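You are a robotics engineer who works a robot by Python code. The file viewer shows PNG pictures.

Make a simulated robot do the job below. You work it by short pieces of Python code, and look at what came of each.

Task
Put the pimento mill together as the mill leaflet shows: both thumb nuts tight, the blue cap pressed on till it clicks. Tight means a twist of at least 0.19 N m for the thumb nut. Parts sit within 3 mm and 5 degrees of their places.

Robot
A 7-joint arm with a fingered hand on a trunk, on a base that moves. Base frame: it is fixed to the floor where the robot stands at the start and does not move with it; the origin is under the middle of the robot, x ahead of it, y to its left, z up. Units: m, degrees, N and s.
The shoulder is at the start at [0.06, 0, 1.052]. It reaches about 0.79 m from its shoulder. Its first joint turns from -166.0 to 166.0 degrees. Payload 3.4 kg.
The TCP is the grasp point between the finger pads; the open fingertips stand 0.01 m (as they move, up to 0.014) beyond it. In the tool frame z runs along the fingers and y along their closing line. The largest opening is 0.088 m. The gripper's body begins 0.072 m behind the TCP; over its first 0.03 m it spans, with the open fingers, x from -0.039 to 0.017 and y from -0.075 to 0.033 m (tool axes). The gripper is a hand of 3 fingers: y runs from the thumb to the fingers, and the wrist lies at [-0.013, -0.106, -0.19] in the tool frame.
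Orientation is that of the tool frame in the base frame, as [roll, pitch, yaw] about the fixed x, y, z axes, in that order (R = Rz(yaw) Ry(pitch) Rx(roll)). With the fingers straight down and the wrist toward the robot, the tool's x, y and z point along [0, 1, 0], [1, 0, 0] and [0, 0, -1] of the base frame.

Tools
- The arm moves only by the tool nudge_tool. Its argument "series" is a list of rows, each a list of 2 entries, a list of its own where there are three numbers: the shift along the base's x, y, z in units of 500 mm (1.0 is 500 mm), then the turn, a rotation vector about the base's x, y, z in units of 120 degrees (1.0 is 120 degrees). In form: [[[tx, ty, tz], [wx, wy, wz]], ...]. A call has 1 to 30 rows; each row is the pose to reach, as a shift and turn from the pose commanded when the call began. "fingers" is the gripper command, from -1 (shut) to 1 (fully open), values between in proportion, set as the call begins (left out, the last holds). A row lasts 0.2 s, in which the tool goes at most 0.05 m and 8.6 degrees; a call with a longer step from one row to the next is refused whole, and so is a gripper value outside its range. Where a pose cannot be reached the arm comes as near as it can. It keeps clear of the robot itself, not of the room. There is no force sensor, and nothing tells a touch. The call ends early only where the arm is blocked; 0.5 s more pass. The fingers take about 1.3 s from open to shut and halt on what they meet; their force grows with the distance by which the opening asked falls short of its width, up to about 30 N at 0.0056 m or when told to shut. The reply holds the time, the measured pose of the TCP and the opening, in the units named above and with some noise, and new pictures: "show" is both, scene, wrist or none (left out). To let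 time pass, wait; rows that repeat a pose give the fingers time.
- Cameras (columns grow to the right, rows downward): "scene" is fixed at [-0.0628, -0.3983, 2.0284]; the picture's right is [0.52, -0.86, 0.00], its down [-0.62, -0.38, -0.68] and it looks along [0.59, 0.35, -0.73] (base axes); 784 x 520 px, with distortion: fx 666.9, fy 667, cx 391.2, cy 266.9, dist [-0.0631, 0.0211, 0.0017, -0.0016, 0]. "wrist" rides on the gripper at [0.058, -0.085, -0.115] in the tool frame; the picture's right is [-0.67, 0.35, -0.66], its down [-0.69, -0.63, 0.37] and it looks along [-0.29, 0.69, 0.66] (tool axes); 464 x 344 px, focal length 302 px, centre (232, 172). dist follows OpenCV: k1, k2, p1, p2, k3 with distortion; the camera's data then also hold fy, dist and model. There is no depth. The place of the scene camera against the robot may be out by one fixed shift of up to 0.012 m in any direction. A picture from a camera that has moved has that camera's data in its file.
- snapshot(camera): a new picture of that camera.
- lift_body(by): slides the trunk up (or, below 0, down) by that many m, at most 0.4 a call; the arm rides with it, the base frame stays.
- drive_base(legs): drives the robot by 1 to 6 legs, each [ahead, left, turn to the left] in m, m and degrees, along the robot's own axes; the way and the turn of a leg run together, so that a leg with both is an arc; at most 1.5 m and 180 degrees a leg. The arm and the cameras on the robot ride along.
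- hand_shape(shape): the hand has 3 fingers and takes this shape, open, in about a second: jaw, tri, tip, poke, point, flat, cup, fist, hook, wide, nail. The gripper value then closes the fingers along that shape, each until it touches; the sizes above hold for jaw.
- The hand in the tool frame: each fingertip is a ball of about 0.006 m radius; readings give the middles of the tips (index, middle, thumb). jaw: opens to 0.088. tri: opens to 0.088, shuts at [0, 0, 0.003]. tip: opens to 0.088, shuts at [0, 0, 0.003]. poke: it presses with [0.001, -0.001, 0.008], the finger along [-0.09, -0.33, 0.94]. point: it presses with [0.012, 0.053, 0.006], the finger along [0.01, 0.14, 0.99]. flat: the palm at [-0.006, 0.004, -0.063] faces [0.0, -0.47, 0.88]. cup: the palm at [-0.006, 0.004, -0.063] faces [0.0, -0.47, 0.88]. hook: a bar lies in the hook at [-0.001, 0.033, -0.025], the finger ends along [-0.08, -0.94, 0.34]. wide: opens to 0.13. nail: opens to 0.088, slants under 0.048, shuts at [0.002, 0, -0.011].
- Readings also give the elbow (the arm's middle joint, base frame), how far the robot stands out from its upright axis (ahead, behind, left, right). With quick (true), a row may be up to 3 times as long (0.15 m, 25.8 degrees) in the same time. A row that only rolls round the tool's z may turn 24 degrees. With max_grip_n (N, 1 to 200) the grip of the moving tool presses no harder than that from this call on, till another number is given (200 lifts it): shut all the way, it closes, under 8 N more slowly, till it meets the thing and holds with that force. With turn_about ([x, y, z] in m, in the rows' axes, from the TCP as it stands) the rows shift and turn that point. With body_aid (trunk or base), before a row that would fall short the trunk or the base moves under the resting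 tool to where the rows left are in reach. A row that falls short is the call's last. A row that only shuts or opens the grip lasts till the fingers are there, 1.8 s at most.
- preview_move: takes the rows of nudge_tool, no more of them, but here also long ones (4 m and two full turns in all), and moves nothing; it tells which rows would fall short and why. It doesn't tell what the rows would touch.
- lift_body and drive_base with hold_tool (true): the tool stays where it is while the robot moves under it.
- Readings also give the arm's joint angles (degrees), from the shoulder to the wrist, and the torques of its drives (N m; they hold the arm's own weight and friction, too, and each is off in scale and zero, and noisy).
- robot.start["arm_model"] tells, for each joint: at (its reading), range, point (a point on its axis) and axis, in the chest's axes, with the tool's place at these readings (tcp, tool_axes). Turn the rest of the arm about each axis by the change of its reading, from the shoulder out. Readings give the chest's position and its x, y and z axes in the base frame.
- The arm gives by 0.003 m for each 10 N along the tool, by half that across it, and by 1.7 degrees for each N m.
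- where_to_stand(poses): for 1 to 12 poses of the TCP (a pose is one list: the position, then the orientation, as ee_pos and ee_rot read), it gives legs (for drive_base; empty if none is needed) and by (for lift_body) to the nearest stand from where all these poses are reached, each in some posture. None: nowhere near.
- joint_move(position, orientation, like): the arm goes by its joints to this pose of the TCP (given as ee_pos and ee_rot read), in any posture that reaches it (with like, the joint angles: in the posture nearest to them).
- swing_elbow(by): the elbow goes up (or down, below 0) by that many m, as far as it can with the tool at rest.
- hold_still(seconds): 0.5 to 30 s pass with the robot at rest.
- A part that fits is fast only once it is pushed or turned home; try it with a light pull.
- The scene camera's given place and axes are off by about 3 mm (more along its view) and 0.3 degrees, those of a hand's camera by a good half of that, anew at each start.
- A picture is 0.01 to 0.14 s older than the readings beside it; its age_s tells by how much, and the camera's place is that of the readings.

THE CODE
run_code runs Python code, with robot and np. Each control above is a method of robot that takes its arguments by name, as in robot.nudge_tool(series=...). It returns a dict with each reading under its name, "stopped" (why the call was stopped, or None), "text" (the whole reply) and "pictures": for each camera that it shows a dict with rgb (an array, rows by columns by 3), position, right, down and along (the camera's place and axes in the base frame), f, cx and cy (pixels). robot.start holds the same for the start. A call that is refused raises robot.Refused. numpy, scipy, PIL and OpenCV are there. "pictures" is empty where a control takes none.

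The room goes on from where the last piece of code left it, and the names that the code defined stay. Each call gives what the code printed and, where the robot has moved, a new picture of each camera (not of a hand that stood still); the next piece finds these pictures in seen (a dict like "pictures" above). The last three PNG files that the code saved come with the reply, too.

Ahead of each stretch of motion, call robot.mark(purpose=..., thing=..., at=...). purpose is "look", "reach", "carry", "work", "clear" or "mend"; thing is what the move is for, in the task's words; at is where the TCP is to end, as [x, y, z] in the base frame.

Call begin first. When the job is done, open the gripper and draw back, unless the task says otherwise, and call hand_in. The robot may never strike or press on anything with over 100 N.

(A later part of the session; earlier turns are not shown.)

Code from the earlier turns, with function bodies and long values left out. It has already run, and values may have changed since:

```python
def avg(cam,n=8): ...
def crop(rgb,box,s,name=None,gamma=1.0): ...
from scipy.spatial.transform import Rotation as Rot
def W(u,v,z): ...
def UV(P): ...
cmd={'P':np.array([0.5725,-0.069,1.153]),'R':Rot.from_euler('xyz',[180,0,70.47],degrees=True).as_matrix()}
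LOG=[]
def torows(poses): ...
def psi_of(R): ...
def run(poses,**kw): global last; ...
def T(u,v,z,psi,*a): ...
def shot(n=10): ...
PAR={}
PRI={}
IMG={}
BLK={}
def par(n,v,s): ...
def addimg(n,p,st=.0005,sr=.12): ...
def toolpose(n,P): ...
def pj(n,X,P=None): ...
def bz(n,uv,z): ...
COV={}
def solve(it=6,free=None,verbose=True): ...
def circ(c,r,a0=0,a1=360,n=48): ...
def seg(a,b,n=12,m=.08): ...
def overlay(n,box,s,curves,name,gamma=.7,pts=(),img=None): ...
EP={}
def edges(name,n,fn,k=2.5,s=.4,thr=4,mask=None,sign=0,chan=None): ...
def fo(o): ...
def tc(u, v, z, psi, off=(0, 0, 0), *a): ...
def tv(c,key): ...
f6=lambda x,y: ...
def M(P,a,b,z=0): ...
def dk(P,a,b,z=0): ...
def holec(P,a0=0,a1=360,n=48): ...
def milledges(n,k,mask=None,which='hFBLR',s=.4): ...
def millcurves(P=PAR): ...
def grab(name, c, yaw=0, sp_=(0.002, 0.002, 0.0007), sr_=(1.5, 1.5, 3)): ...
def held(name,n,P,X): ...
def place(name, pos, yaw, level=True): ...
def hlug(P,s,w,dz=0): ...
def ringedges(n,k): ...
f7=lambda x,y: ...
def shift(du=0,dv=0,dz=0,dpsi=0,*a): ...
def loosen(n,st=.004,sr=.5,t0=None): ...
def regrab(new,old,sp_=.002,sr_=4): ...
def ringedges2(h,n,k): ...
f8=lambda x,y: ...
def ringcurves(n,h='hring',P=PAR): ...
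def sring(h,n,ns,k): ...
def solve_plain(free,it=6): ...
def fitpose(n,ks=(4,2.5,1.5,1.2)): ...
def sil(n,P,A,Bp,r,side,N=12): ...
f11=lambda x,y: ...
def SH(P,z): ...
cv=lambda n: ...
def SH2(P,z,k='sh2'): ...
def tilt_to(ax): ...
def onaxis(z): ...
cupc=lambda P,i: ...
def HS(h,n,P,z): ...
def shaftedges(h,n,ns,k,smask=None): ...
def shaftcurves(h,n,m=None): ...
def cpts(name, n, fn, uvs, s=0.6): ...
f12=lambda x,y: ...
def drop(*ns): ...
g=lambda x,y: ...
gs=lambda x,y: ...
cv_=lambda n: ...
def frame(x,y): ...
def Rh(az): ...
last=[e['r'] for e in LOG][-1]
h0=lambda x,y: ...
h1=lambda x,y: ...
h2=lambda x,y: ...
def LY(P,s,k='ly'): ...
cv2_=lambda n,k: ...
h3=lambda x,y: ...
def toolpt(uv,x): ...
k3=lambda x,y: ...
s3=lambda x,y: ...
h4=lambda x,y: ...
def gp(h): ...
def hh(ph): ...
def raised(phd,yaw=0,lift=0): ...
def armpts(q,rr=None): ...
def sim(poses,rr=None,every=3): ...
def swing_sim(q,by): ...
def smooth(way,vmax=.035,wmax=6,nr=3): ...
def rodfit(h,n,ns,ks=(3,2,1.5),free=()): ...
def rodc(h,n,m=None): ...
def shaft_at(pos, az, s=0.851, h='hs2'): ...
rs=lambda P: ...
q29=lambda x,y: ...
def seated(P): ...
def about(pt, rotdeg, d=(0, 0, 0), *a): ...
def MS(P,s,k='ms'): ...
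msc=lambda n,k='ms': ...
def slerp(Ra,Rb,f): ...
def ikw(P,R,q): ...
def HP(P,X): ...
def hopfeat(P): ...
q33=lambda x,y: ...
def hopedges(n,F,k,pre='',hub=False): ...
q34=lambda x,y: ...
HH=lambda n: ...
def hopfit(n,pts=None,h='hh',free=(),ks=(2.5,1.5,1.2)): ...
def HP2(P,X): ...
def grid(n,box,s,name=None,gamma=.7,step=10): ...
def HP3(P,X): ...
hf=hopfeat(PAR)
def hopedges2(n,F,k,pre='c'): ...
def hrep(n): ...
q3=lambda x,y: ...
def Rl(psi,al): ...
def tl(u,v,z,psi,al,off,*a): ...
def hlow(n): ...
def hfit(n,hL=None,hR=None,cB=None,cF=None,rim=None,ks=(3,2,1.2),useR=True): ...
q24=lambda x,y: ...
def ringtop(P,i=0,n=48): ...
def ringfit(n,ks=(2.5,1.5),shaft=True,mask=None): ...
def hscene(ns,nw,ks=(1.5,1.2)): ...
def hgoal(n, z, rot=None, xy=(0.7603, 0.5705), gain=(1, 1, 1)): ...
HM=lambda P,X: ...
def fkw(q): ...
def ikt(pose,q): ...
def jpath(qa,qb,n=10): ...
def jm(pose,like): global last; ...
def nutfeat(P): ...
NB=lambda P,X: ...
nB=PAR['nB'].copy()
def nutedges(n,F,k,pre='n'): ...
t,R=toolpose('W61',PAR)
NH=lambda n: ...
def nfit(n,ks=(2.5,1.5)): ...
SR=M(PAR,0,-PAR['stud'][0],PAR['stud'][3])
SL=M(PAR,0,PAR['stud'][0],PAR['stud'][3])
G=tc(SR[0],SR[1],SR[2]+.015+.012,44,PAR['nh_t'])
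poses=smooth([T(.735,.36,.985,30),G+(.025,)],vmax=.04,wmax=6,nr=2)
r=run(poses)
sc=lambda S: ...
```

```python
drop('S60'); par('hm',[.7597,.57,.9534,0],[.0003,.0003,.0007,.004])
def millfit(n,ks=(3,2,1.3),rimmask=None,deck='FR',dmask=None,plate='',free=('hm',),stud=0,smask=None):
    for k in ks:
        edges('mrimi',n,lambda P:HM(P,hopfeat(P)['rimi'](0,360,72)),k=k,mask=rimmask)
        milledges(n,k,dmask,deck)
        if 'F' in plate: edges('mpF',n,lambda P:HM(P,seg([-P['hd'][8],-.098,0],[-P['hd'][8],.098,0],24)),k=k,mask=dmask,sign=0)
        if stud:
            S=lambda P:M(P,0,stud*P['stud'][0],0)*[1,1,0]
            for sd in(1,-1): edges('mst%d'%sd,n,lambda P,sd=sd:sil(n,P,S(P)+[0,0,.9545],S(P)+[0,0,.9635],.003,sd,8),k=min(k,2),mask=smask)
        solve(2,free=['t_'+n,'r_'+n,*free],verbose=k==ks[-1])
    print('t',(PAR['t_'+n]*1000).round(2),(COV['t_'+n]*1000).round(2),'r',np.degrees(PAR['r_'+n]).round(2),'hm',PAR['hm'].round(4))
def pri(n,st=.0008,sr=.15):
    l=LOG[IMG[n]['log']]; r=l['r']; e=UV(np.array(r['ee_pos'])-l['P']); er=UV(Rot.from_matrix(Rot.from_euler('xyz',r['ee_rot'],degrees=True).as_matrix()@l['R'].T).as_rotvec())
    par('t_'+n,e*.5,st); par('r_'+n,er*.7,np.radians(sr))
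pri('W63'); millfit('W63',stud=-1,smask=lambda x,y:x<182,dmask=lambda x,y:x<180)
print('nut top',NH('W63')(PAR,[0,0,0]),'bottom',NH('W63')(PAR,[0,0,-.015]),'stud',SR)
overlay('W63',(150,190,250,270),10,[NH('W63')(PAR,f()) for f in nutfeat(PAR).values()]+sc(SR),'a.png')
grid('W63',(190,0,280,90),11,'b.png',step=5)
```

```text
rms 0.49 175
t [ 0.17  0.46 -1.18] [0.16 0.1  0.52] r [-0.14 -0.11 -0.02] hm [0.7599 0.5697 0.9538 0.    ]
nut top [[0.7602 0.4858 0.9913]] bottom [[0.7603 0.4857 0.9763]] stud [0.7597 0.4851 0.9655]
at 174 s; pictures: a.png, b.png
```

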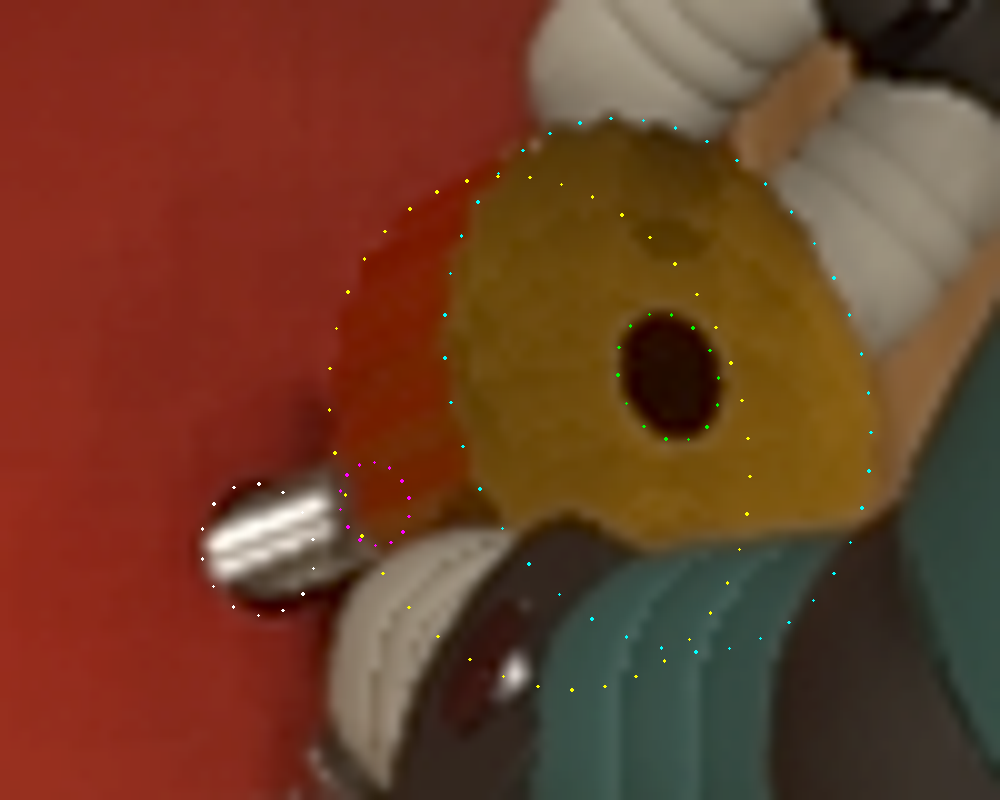

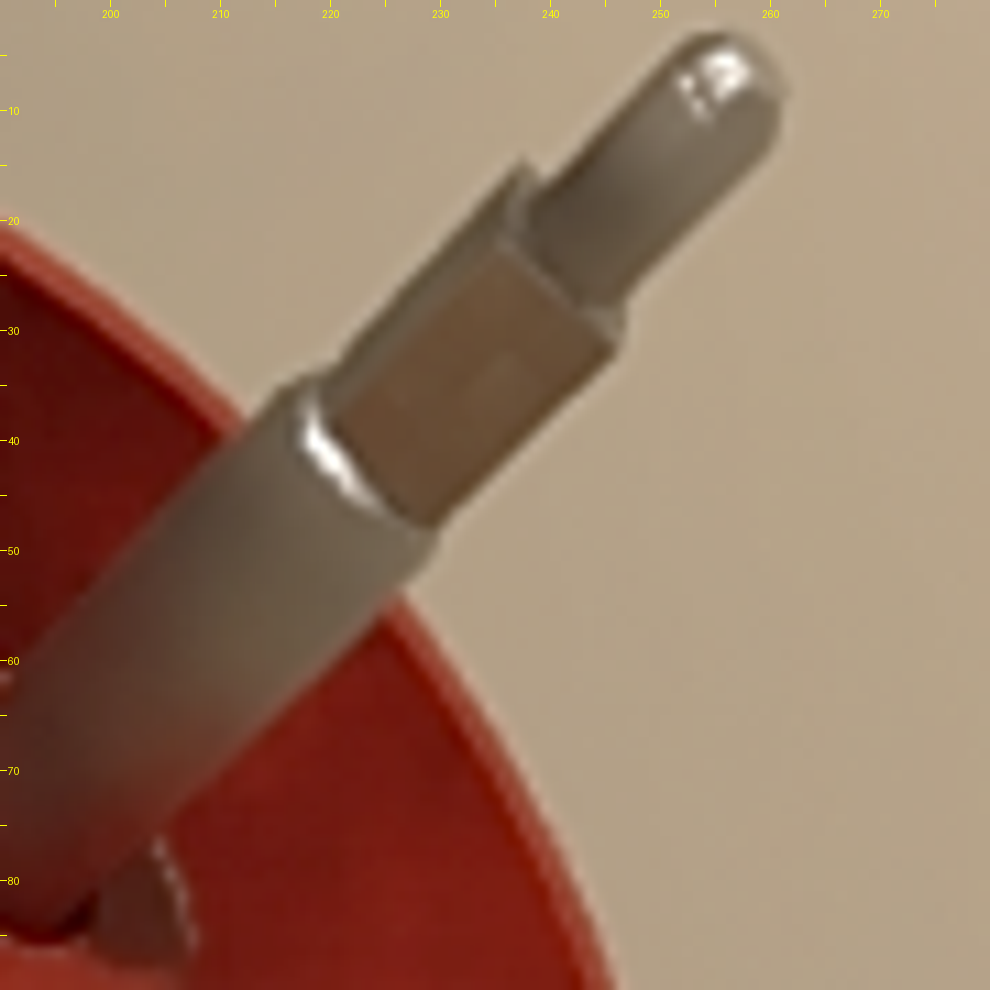

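```python
G1=shift(du=-.00055,dv=-.00065,dz=-.008); G2=shift(du=-.00055,dv=-.00065,dz=-.0138)
r=run(smooth([G1+(.004,),G2+(.002,)],vmax=.004,nr=1)); print((np.array(r['fingertips'])*1000).round(1))
addimg('W64',shot(6)); PRI['nh_t']=(PAR['nh_t'].copy(),np.array([.001,.001,.003])); PRI['nh_r']=(np.zeros(3),np.radians([3,3,3])); nfit('W64',ks=(4,2.5,1.5))
pri('W64'); millfit('W64',stud=0,dmask=lambda x,y:x<180,free=())
print('nut top',NH('W64')(PAR,[0,0,0]),'bottom',NH('W64')(PAR,[0,0,-.015]),'stud',SR)
overlay('W64',(150,190,250,270),10,[NH('W64')(PAR,f()) for f in nutfeat(PAR).values()]+sc(SR),'a.png')
```

```text
t 175.2 cmd [0.7585 0.4842 0.9775] psi 44.0 err mm [-0.5  1.5  0.9] deg [-0.07 -0.21 -0.1 ] open 0.0225 
   q [52.0, 26.4, 59.6, 104.4, 4.4, 33.7, -48.0] tau [0.14, -6.68, 2.83, -3.87, 0.22, -0.36, 0.03] chest z 1.0508
[[  7.8  17.1   2.8]
 [ -8.4  16.2   2.7]
 [  1.2 -16.8   1.8]]
rms 0.42 70
nut top in tool [-0.51  1.9  -0.83] [ 0.6 -0.7  0. ] [0.29 0.48 0.66] [1.  0.8 3. ]
rms 0.44 156
t [ 0.4   1.26 -0.26] [0.11 0.08 0.15] r [-0.12 -0.12  0.03] hm [0.7599 0.5697 0.9538 0.    ]
nut top [[0.7607 0.4865 0.978 ]] bottom [[0.7607 0.4862 0.963 ]] stud [0.7597 0.4851 0.9655]
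at 175 s; pictures: scene, wrist, a.png
```

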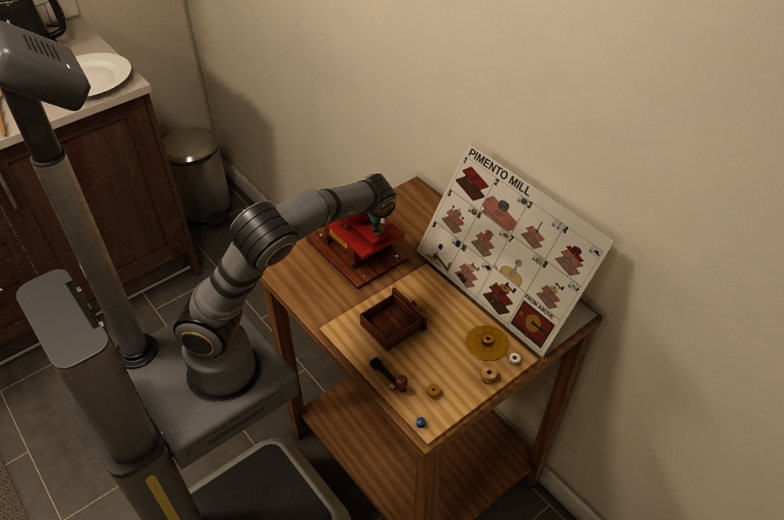

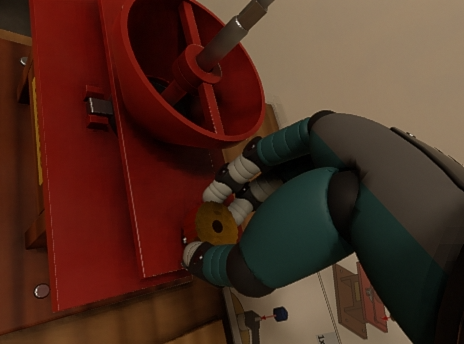

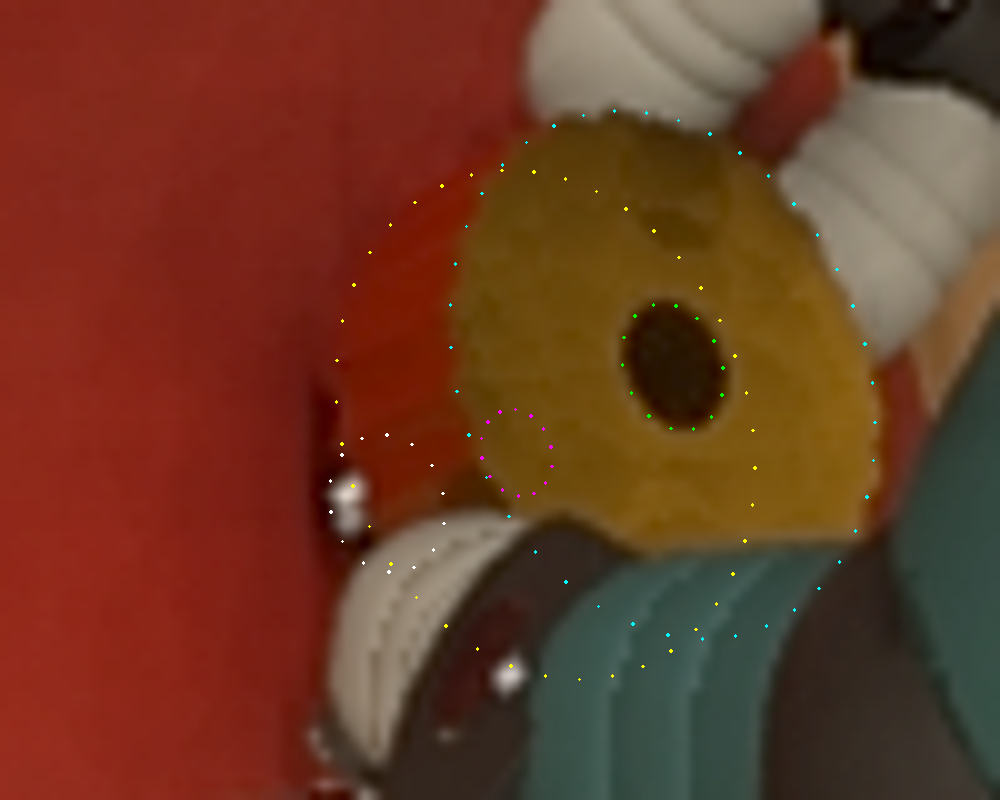

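```python
def rayaxis(n,uv,xy):
    a=bz(n,uv,1.0); b=bz(n,uv,.9); d=b-a; s=((np.array(xy)-a[:2])@d[:2])/(d[:2]@d[:2]); p=a+s*d
    return p.round(4),((p[:2]-xy)*1000).round(2)
for n in('W63','W64'):
    uv=pj(n,NH(n)(PAR,[0,0,.0003]))[0] if n=='W64' else np.array([217.0,227.6]); print(n,uv,rayaxis(n,uv,SR[:2]))
s=avg('scene',8); addimg('S64',s)
overlay('S64',(355,205,405,255),18,[NH('W64')(PAR,f()) for f in nutfeat(PAR).values()]+sc(SR),'a.png',gamma=.6)
crop(s['rgb'],(355,205,405,255),18,'b.png',.6)
```

```text
W63 [217.  227.6] (array([0.7596, 0.4857, 0.9921]), array([-0.1 ,  0.57]))
W64 [217.7075 226.4901] (array([0.7595, 0.4862, 0.9797]), array([-0.21,  1.14]))
at 175 s; pictures: a.png, b.png
```

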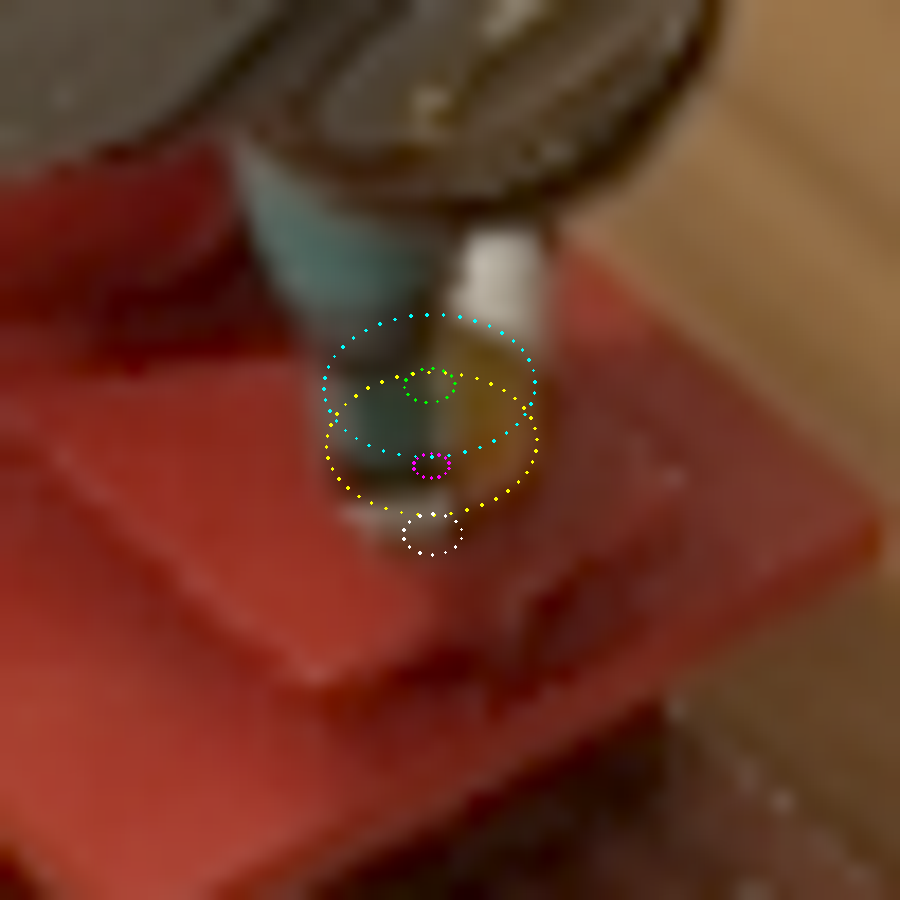

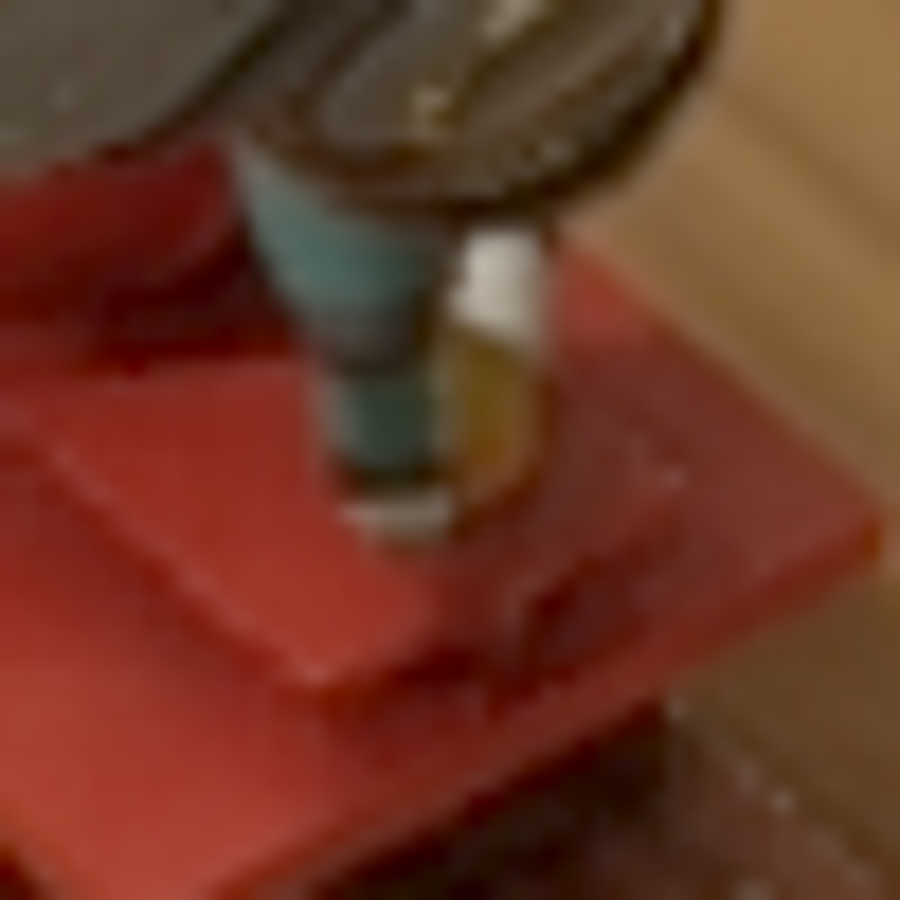

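```python
G1=shift(du=-.0003,dv=-.0012,dz=-.0005); G2=shift(du=-.0003,dv=-.0012,dz=-.003)
r=run([G1,shift(du=-.0003,dv=-.0012,dz=-.0015),G2]); print((np.array(r['fingertips'])*1000).round(1))
def nutlook(n,S,H=.015,dmask=lambda x,y:x<180,rimmask=None,deck='FR',pic='a.png'):
    addimg(n,shot(6)); PRI['nh_t']=(PAR['nh_t'].copy(),np.array([.001,.001,.003])); nfit(n,ks=(4,2.5,1.5))
    pri(n); millfit(n,stud=0,dmask=dmask,rimmask=rimmask,deck=deck,free=())
    uv=pj(n,NH(n)(PAR,[0,0,.0003]))[0]; print('nut top',NH(n)(PAR,[0,0,0])[0].round(4),'px',uv.round(1),'on the axis',rayaxis(n,uv,S[:2]))
    return overlay(n,(150,190,250,270),10,[NH(n)(PAR,f()) for f in nutfeat(PAR).values()]+sc(S),pic)
nutlook('W65',SR);
```

```text
t 176.1 cmd [0.7582 0.483  0.9745] psi 44.0 err mm [ 1.3 -0.2  1.1] deg [-0.07 -0.21 -0.1 ] open 0.022 
   q [52.1, 26.8, 59.4, 104.6, 4.4, 33.4, -48.4] tau [0.76, -6.98, 2.38, -3.89, 0.06, -0.17, 0.02] chest z 1.0508
[[  7.8  17.1   2.8]
 [ -8.4  16.2   2.7]
 [ -0.2 -17.    1.3]]
rms 0.42 69
nut top in tool [-0.74  1.64 -1.2 ] [0.6 1.5 0. ] [0.29 0.47 0.65] [1.  0.9 3. ]
rms 0.42 150
t [ 0.87  0.91 -0.23] [0.11 0.07 0.15] r [-0.12 -0.16  0.08] hm [0.7599 0.5697 0.9538 0.    ]
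nut top [0.7608 0.4846 0.9754] px [218.3 227. ] on the axis (array([0.7598, 0.4844, 0.9769]), array([ 0.13, -0.73]))
at 176 s; pictures: scene, wrist, a.png
```

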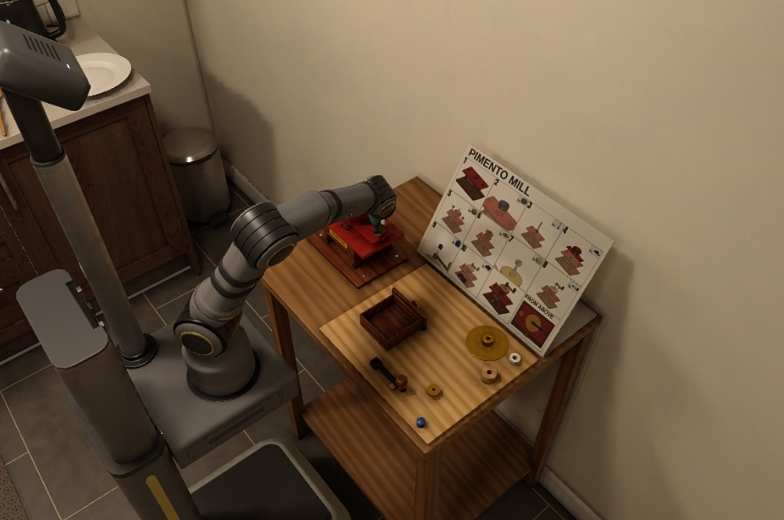

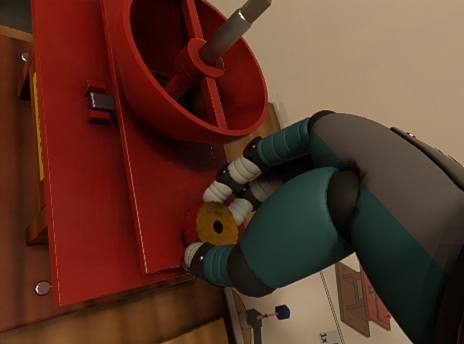

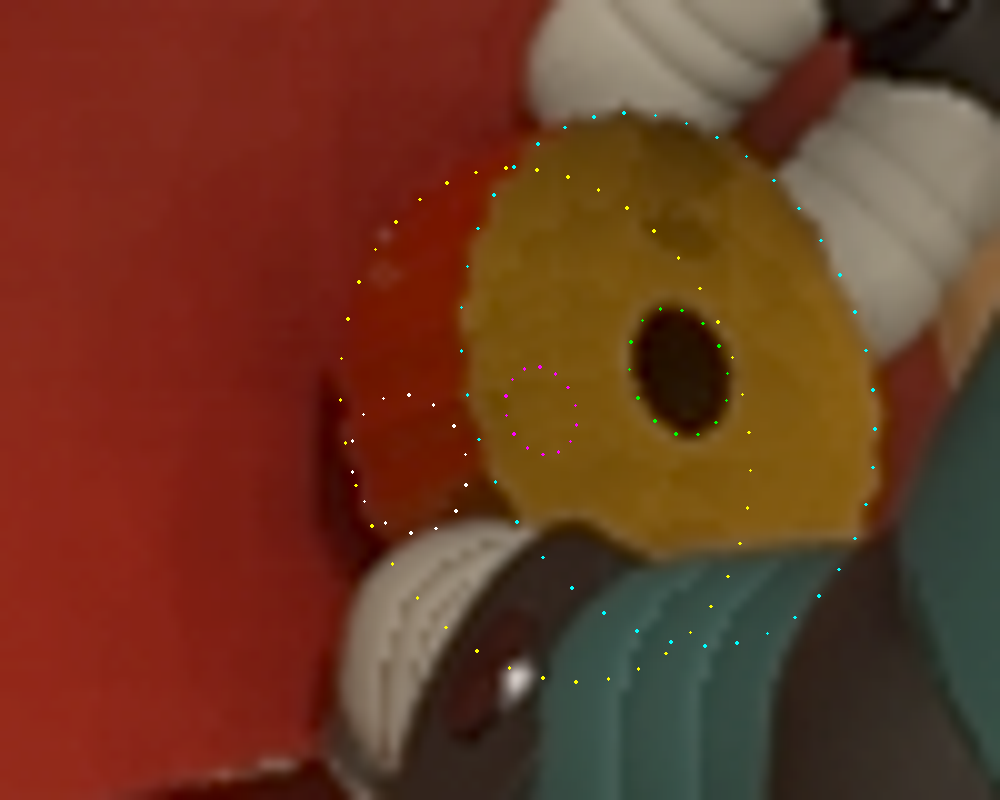

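```python
G=shift(du=-.0003,dv=.0003,dz=-.004)
r=run([shift(du=-.0003,dv=.0003,dz=-.0015),shift(du=-.0003,dv=.0003,dz=-.003),G]); print((np.array(r['fingertips'])*1000).round(1))
nutlook('W66',SR);
```

```text
t 176.9 cmd [0.7579 0.4833 0.9705] psi 44.0 err mm [ 0.6 -0.8  1.6] deg [-0.07 -0.21 -0.1 ] open 0.0219 
   q [52.0, 27.0, 59.3, 105.1, 4.3, 32.7, -48.5] tau [0.97, -6.81, 1.74, -2.93, -0.07, 0.22, 0.01] chest z 1.0513
[[  7.8  17.1   2.8]
 [ -8.2  17.6   2.8]
 [ -0.2 -16.1   1.8]]
rms 0.44 69
nut top in tool [-0.66  1.91 -1.66] [ 0.2 -0.2  0. ] [0.29 0.47 0.64] [1.1 0.9 3. ]
rms 0.43 147
t [0.72 1.26 0.34] [0.11 0.07 0.15] r [-0.11 -0.24 -0.02] hm [0.7599 0.5697 0.9538 0.    ]
nut top [0.7605 0.4855 0.9725] px [219.  226.3] on the axis (array([0.7596, 0.4853, 0.9737]), array([-0.04,  0.2 ]))
at 177 s; pictures: scene, wrist, a.png
```

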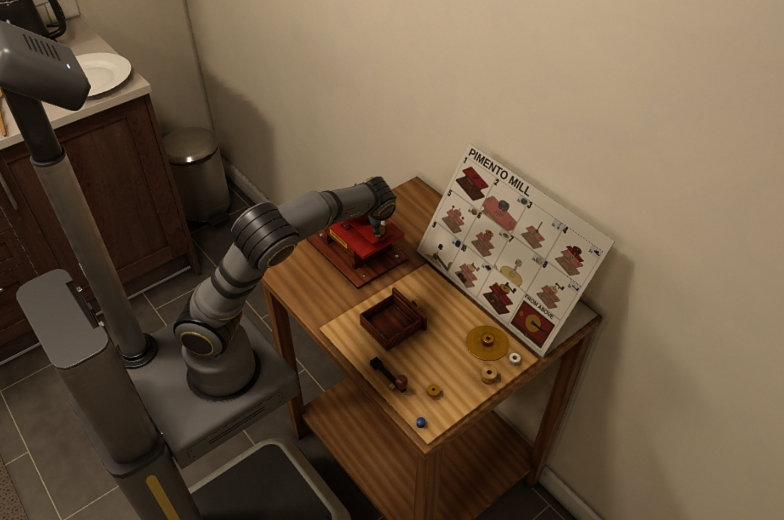

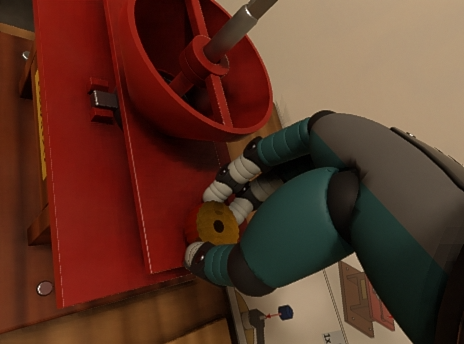

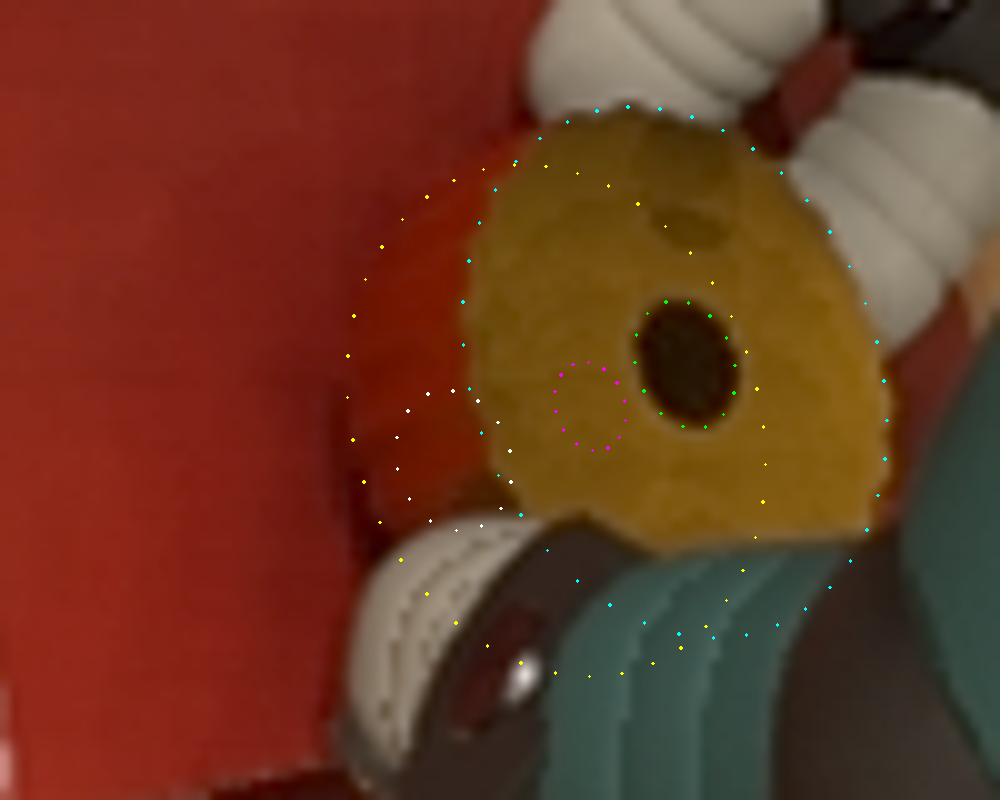

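```python
def turn(dpsi,n,piv=(0,0,0),dz=0,d=(0,0),**kw):
    # roll about a vertical axis through the tool-frame point piv, eased, in n rows
    global last
    k=(np.arange(n)+.5)/n; w=np.minimum(1,np.minimum(k,1-k)*n/1.2+.0)+0; f=np.cumsum(w)/w.sum()
    pv=cmd['R']@np.array(piv,float); sh=W(d[0],d[1],dz)
    rows=[[(sh*x/.5).tolist(),[0,0,float(dpsi*x/120)]] for x in f]
    r=robot.nudge_tool(series=rows,turn_about=pv.tolist(),**kw); last=r
    Rz=Rot.from_euler('z',dpsi,degrees=True).as_matrix(); cmd['P']=cmd['P']+pv+sh-Rz@pv; cmd['R']=Rz@cmd['R']
    Rm=Rot.from_euler('xyz',r['ee_rot'],degrees=True).as_matrix()
    e=UV(np.array(r['ee_pos'])-cmd['P'])*1000; er=np.degrees(Rot.from_matrix(Rm@cmd['R'].T).as_rotvec())
    LOG.append(dict(P=cmd['P'].copy(),R=cmd['R'].copy(),r={k:v for k,v in r.items() if k!='pictures'}))
    print('t',r['time_s'],'cmd',UV(cmd['P']),'psi %.1f'%psi_of(cmd['R']),'err mm',e.round(1),'deg',UV(er).round(2),'open',r['opening'],'STOPPED: %s'%r['stopped'] if r['stopped'] else '')
    print('   q',r['joint angles'],'tau',r['joint torques'],'tips',(np.array(r['fingertips'])*1000).round(1).tolist())
    if r['stopped'] or 'reach' in r['text']: print(r['text'])
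    return r
poses=[about(UV(cmd['P']),(0,0,a)) for a in np.linspace(-8,-104,13)]
sim(poses,every=2)
print(robot.preview_move(series=torows(poses))['text'])
print('mark',bz('W66',(218.5,212.5),.9735)-SR)
```

```text
1 [ 46.  18.  52. 111.   5.  24. -31.] True elbow [0.393 0.366 1.293] wrist [0.67  0.422 1.16 ]
3 [ 29.  12.  36. 114.  -7.  20.  -2.] True elbow [0.383 0.399 1.301] wrist [0.657 0.449 1.16 ]
5 [ 10.  10.  21. 114. -31.  23.  38.] True elbow [0.38  0.418 1.303] wrist [0.651 0.478 1.16 ]
7 [  1.  11.  16. 112. -45.  33.  68.] True elbow [0.386 0.428 1.301] wrist [0.654 0.508 1.16 ]
9 [ -5.  15.  15. 108. -49.  46.  86.] True elbow [0.401 0.436 1.295] wrist [0.665 0.535 1.16 ]
11 [ -9.  20.  13. 101. -48.  58.  99.] True elbow [0.42  0.445 1.286] wrist [0.683 0.559 1.16 ]
12 [-10.  22.  13.  97. -47.  64. 104.] True elbow [0.431 0.45  1.279] wrist [0.694 0.569 1.16 ]
every row is in reach
fingertips at the last pose, as now bent (base frame): [[0.887, 0.188, 0.968], [0.871, 0.185, 0.968], [0.873, 0.219, 0.969]]
mark [0.002  0.0072 0.008 ]
at 177 s; pictures: scene, wrist
```

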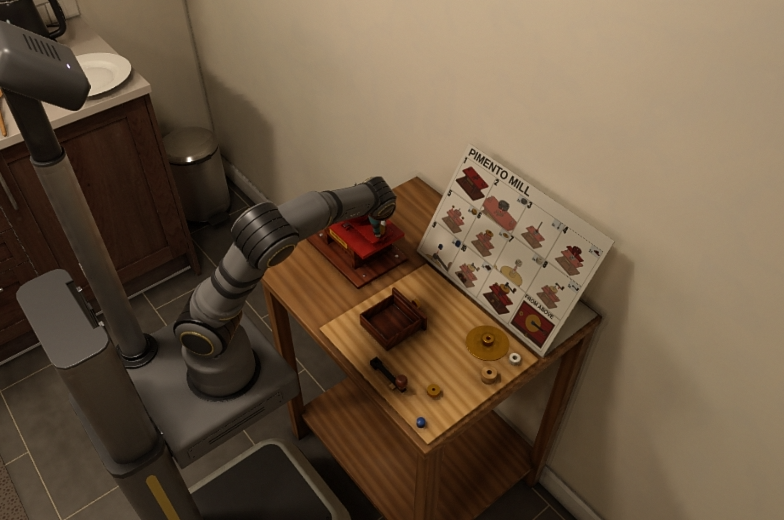

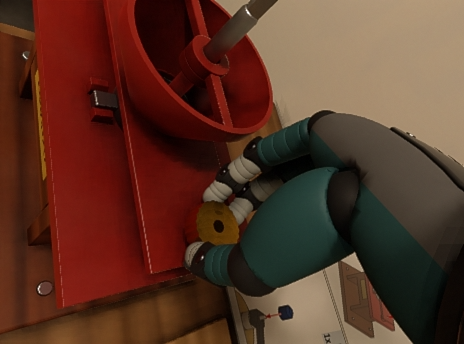

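```python
robot.mark(purpose='work',thing='thumb nut',at=cmd['P'].tolist())
r=turn(-104,11,piv=(-.0002,.0013,0),d=(.0002,.0003),max_grip_n=12)
addimg('W67',shot(6)); pri('W67')
overlay('W67',(0,0,464,344),2.4,[NH('W67')(PAR,f()) for f in nutfeat(PAR).values()]+sc(SR)+[HM(PAR,f()) for f in hf.values()]+millcurves()[1:2],'a.png')
overlay('W67',(150,190,250,270),10,[NH('W67')(PAR,f()) for f in nutfeat(PAR).values()]+sc(SR),'b.png');
```

```text
t 179.7 cmd [0.7587 0.4856 0.9705] psi -60.0 err mm [0.7 0.1 1.5] deg [-0.31 -0.06  0.1 ] open 0.0203 
   q [-12.9, 22.9, 10.2, 95.7, -46.2, 64.6, 103.9] tau [-0.57, -9.31, 0.69, -3.21, 0.18, 0.31, 0.0] tips [[8.4, 15.6, 4.4], [-8.0, 16.1, 3.2], [-0.2, -16.1, 1.8]]
at 180 s; pictures: scene, wrist, a.png, b.png
```

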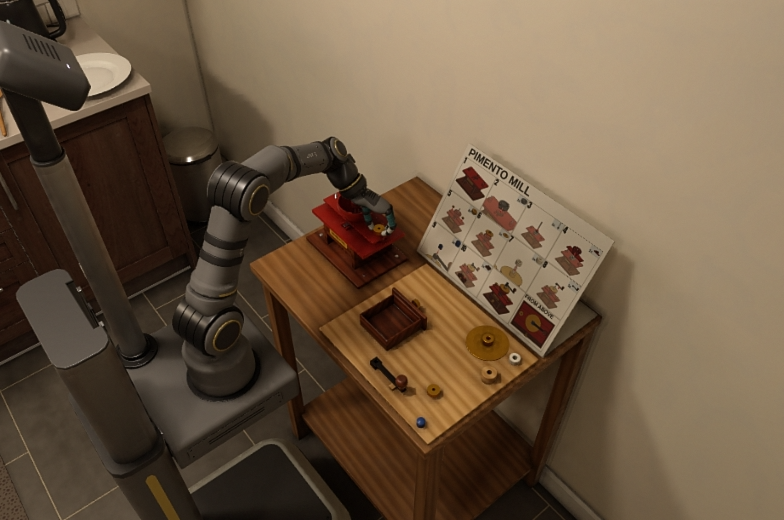

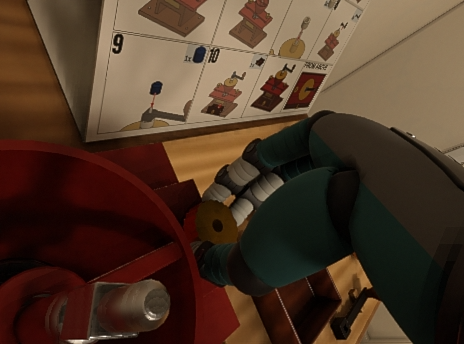

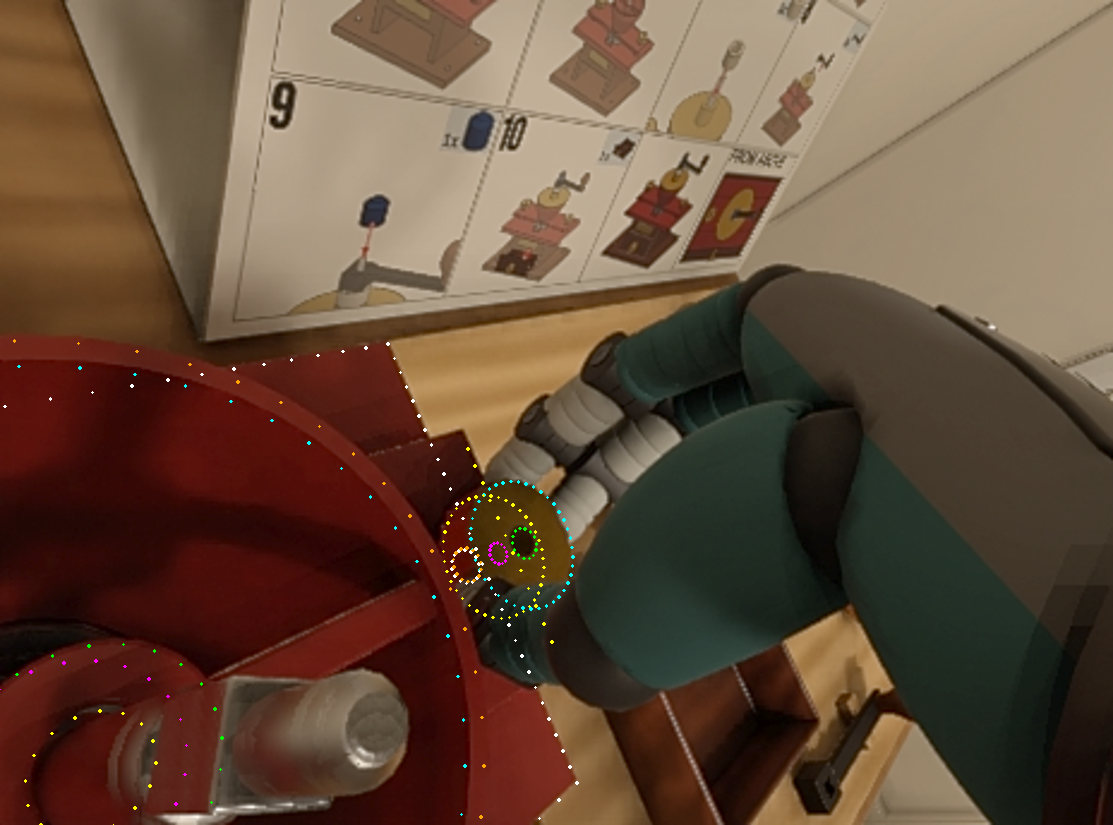

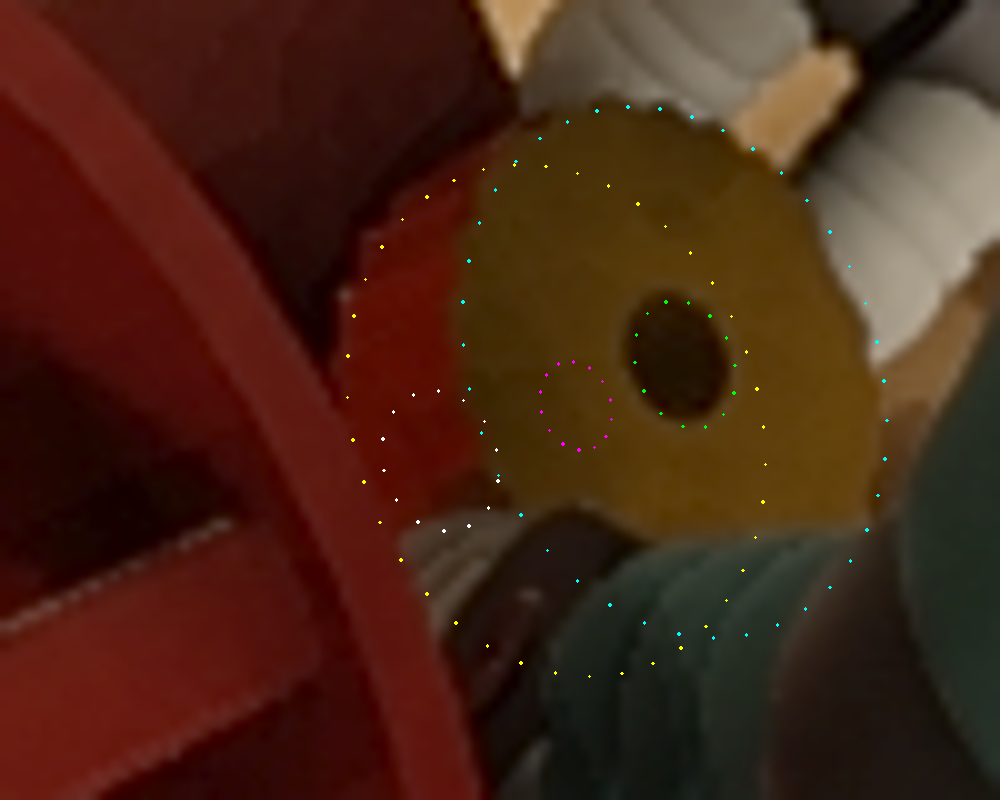

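```python
def turn(dpsi,n,piv=(0,0,0),dz=0,d=(0,0),pre=0,post=0,**kw):
    global last
    k=(np.arange(n)+.5)/n; w=np.minimum(1,np.minimum(k,1-k)*n/1.2); f=np.r_[np.zeros(pre),np.cumsum(w)/w.sum(),np.ones(post)]
    pv=cmd['R']@np.array(piv,float); sh=W(d[0],d[1],dz)
    rows=[[(sh*x/.5).tolist(),[0,0,float(dpsi*x/120)]] for x in f]
    r=robot.nudge_tool(series=rows,turn_about=pv.tolist(),**kw); last=r
    Rz=Rot.from_euler('z',dpsi,degrees=True).as_matrix(); cmd['P']=cmd['P']+pv+sh-Rz@pv; cmd['R']=Rz@cmd['R']
    Rm=Rot.from_euler('xyz',r['ee_rot'],degrees=True).as_matrix()
    e=UV(np.array(r['ee_pos'])-cmd['P'])*1000; er=np.degrees(Rot.from_matrix(Rm@cmd['R'].T).as_rotvec())
    LOG.append(dict(P=cmd['P'].copy(),R=cmd['R'].copy(),r={k:v for k,v in r.items() if k!='pictures'}))
    print('t',r['time_s'],'cmd',UV(cmd['P']),'psi %.1f'%psi_of(cmd['R']),'err mm',e.round(1),'deg',UV(er).round(2),'open',r['opening'],'STOPPED: %s'%r['stopped'] if r['stopped'] else '')
    print('   q',r['joint angles'],'tau',r['joint torques'],'tips',(np.array(r['fingertips'])*1000).round(1).tolist())
    if r['stopped'] or 'reach' in r['text']: print(r['text'])
    return r
r=turn(102,8,piv=(-.0002,.0010,0),pre=1,fingers=fo(.036))
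def nutfree(n,S,dmask=lambda x,y:x<180,rimmask=None,deck='FR',pic='a.png',z0=None):
    addimg(n,shot(6)); pri(n); millfit(n,stud=0,dmask=dmask,rimmask=rimmask,deck=deck,free=())
    for k in [k for k in BLK if 'nS' in BLK[k][1]]: BLK.pop(k); EP.pop(k,None)
    par('nS',[S[0],S[1],z0 or PAR['nS'][2]],[.0004,.0004,.004]); F=lambda P,X:np.atleast_2d(X)+P['nS']
    for k in(4,2.5,1.5):
        edges('nstop',n,lambda P:F(P,nutfeat(P)['top'](n=60)),k=k,s=.6,mask=lambda x,y:y<250 and x<238); edges('nshole',n,lambda P:F(P,nutfeat(P)['hole']()+[0,0,.0003]),k=k)
        solve(2,free=['nS'],verbose=k==1.5)
    t,R=toolpose(n,PAR); print('nut top',PAR['nS'].round(4),(COV['nS']*1000).round(2),'in tool',((PAR['nS']-t)@R*1000).round(1))
    return overlay(n,(150,190,250,270),10,[F(PAR,f()) for f in nutfeat(PAR).values()]+sc(S),pic)
nutfree('W68',SR,z0=.9725);
```

```text
t 182.8 cmd [0.7582 0.4841 0.9705] psi 42.0 err mm [-0.7  0.4 -0.7] deg [ 0.13 -0.15  0.1 ] open 0.036 
   q [49.2, 24.6, 55.4, 106.0, 9.0, 31.4, -50.2] tau [0.46, -6.5, 2.75, -4.45, 0.31, -0.26, 0.0] tips [[7.7, 23.9, 3.5], [-6.9, 23.7, 3.4], [0.3, -24.2, 2.4]]
rms 0.35 76
t [ 0.08  0.89 -0.85] [0.11 0.07 0.15] r [ 0.03 -0.24  0.1 ] hm [0.7599 0.5697 0.9538 0.    ]
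rms 0.3 53
nut top [0.7596 0.4853 0.9732] [0.35 0.1  0.41] in tool [-0.7  1.2 -3.6]
at 183 s; pictures: scene, wrist, a.png
```

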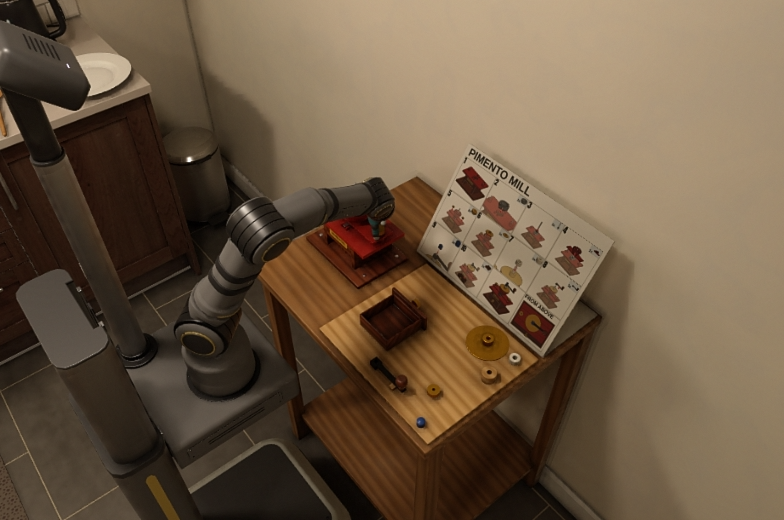

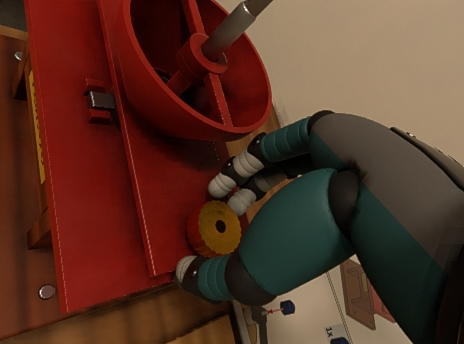

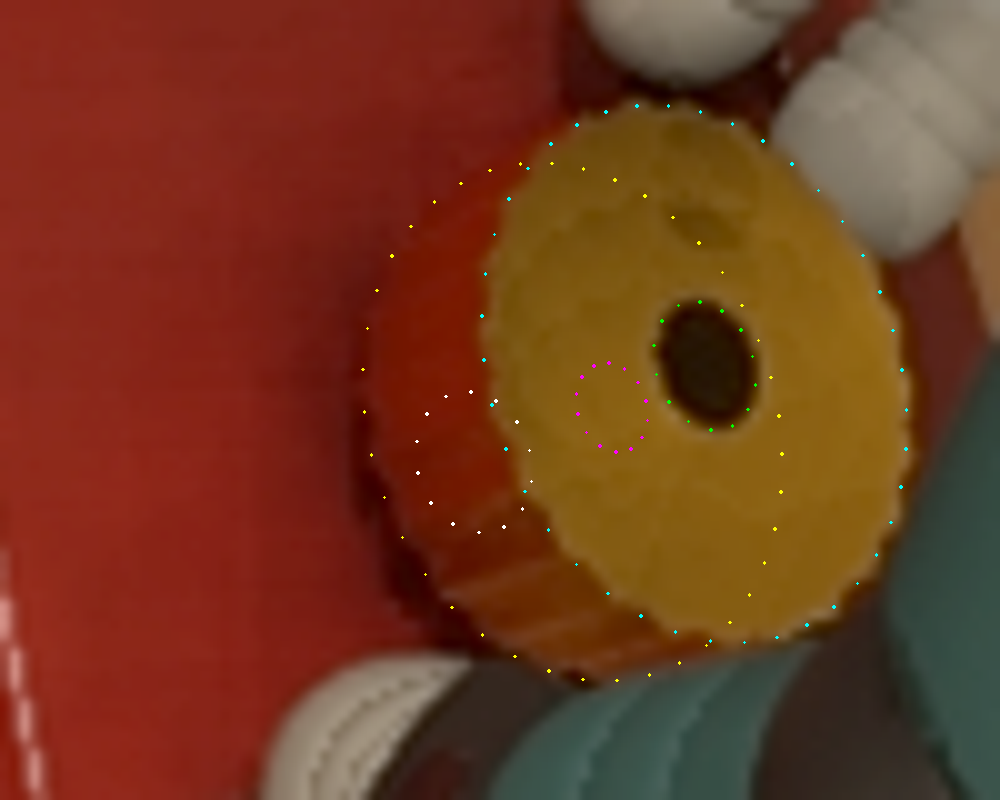

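```python
pv=(-.0002,.0010,0)
r=run([shift(dv=-.0004,du=.0003)],fingers=-1,max_grip_n=12); print((np.array(r['fingertips'])*1000).round(1))
r=turn(-104,9,piv=pv,dz=-.001)
r=turn(104,8,piv=pv,pre=1,dz=.001,fingers=fo(.036))
nutfree('W69',SR);
```

```text
t 184.3 cmd [0.7585 0.4837 0.9705] psi 42.0 err mm [ 0.6  1.5 -0.4] deg [ 0.28 -0.01 -0.  ] open 0.0222 
   q [49.0, 24.8, 55.2, 105.8, 8.9, 31.5, -50.0] tau [1.37, -7.38, 1.62, -4.32, -0.09, -0.12, -0.04] chest z 1.0531
[[  8.3  16.    3.4]
 [ -7.1  16.6   3. ]
 [ -0.2 -17.3   1.1]]
t 186.7 cmd [0.7591 0.4852 0.9695] psi -62.0 err mm [ 1.7  0.5 -1.2] deg [-0.14  0.04  0.  ] open 0.0215 
   q [-13.4, 23.8, 9.7, 94.6, -45.6, 65.8, 105.1] tau [0.13, -9.61, 0.4, -3.07, 0.0, 0.49, -0.01] tips [[8.1, 14.8, 2.9], [-7.9, 17.3, 3.0], [0.1, -15.9, 2.4]]
t 189.7 cmd [0.7585 0.4837 0.9705] psi 42.0 err mm [ 0.8 -0.3  0.4] deg [-0.21  0.08 -0.2 ] open 0.0361 
   q [47.8, 24.0, 53.7, 105.8, 9.9, 31.5, -50.6] tau [0.09, -6.82, 2.44, -4.33, 0.12, -0.25, 0.03] tips [[7.0, 24.1, 3.6], [-8.0, 24.0, 3.4], [0.1, -23.7, 2.3]]
rms 0.5 75
t [ 0.69  0.55 -0.83] [0.11 0.07 0.15] r [-0.13 -0.11 -0.21] hm [0.7599 0.5697 0.9538 0.    ]
rms 0.33 59
nut top [0.7596 0.4854 0.9729] [0.35 0.1  0.41] in tool [ 0.5  1.1 -3.3]
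at 190 s; pictures: scene, wrist, a.png
```

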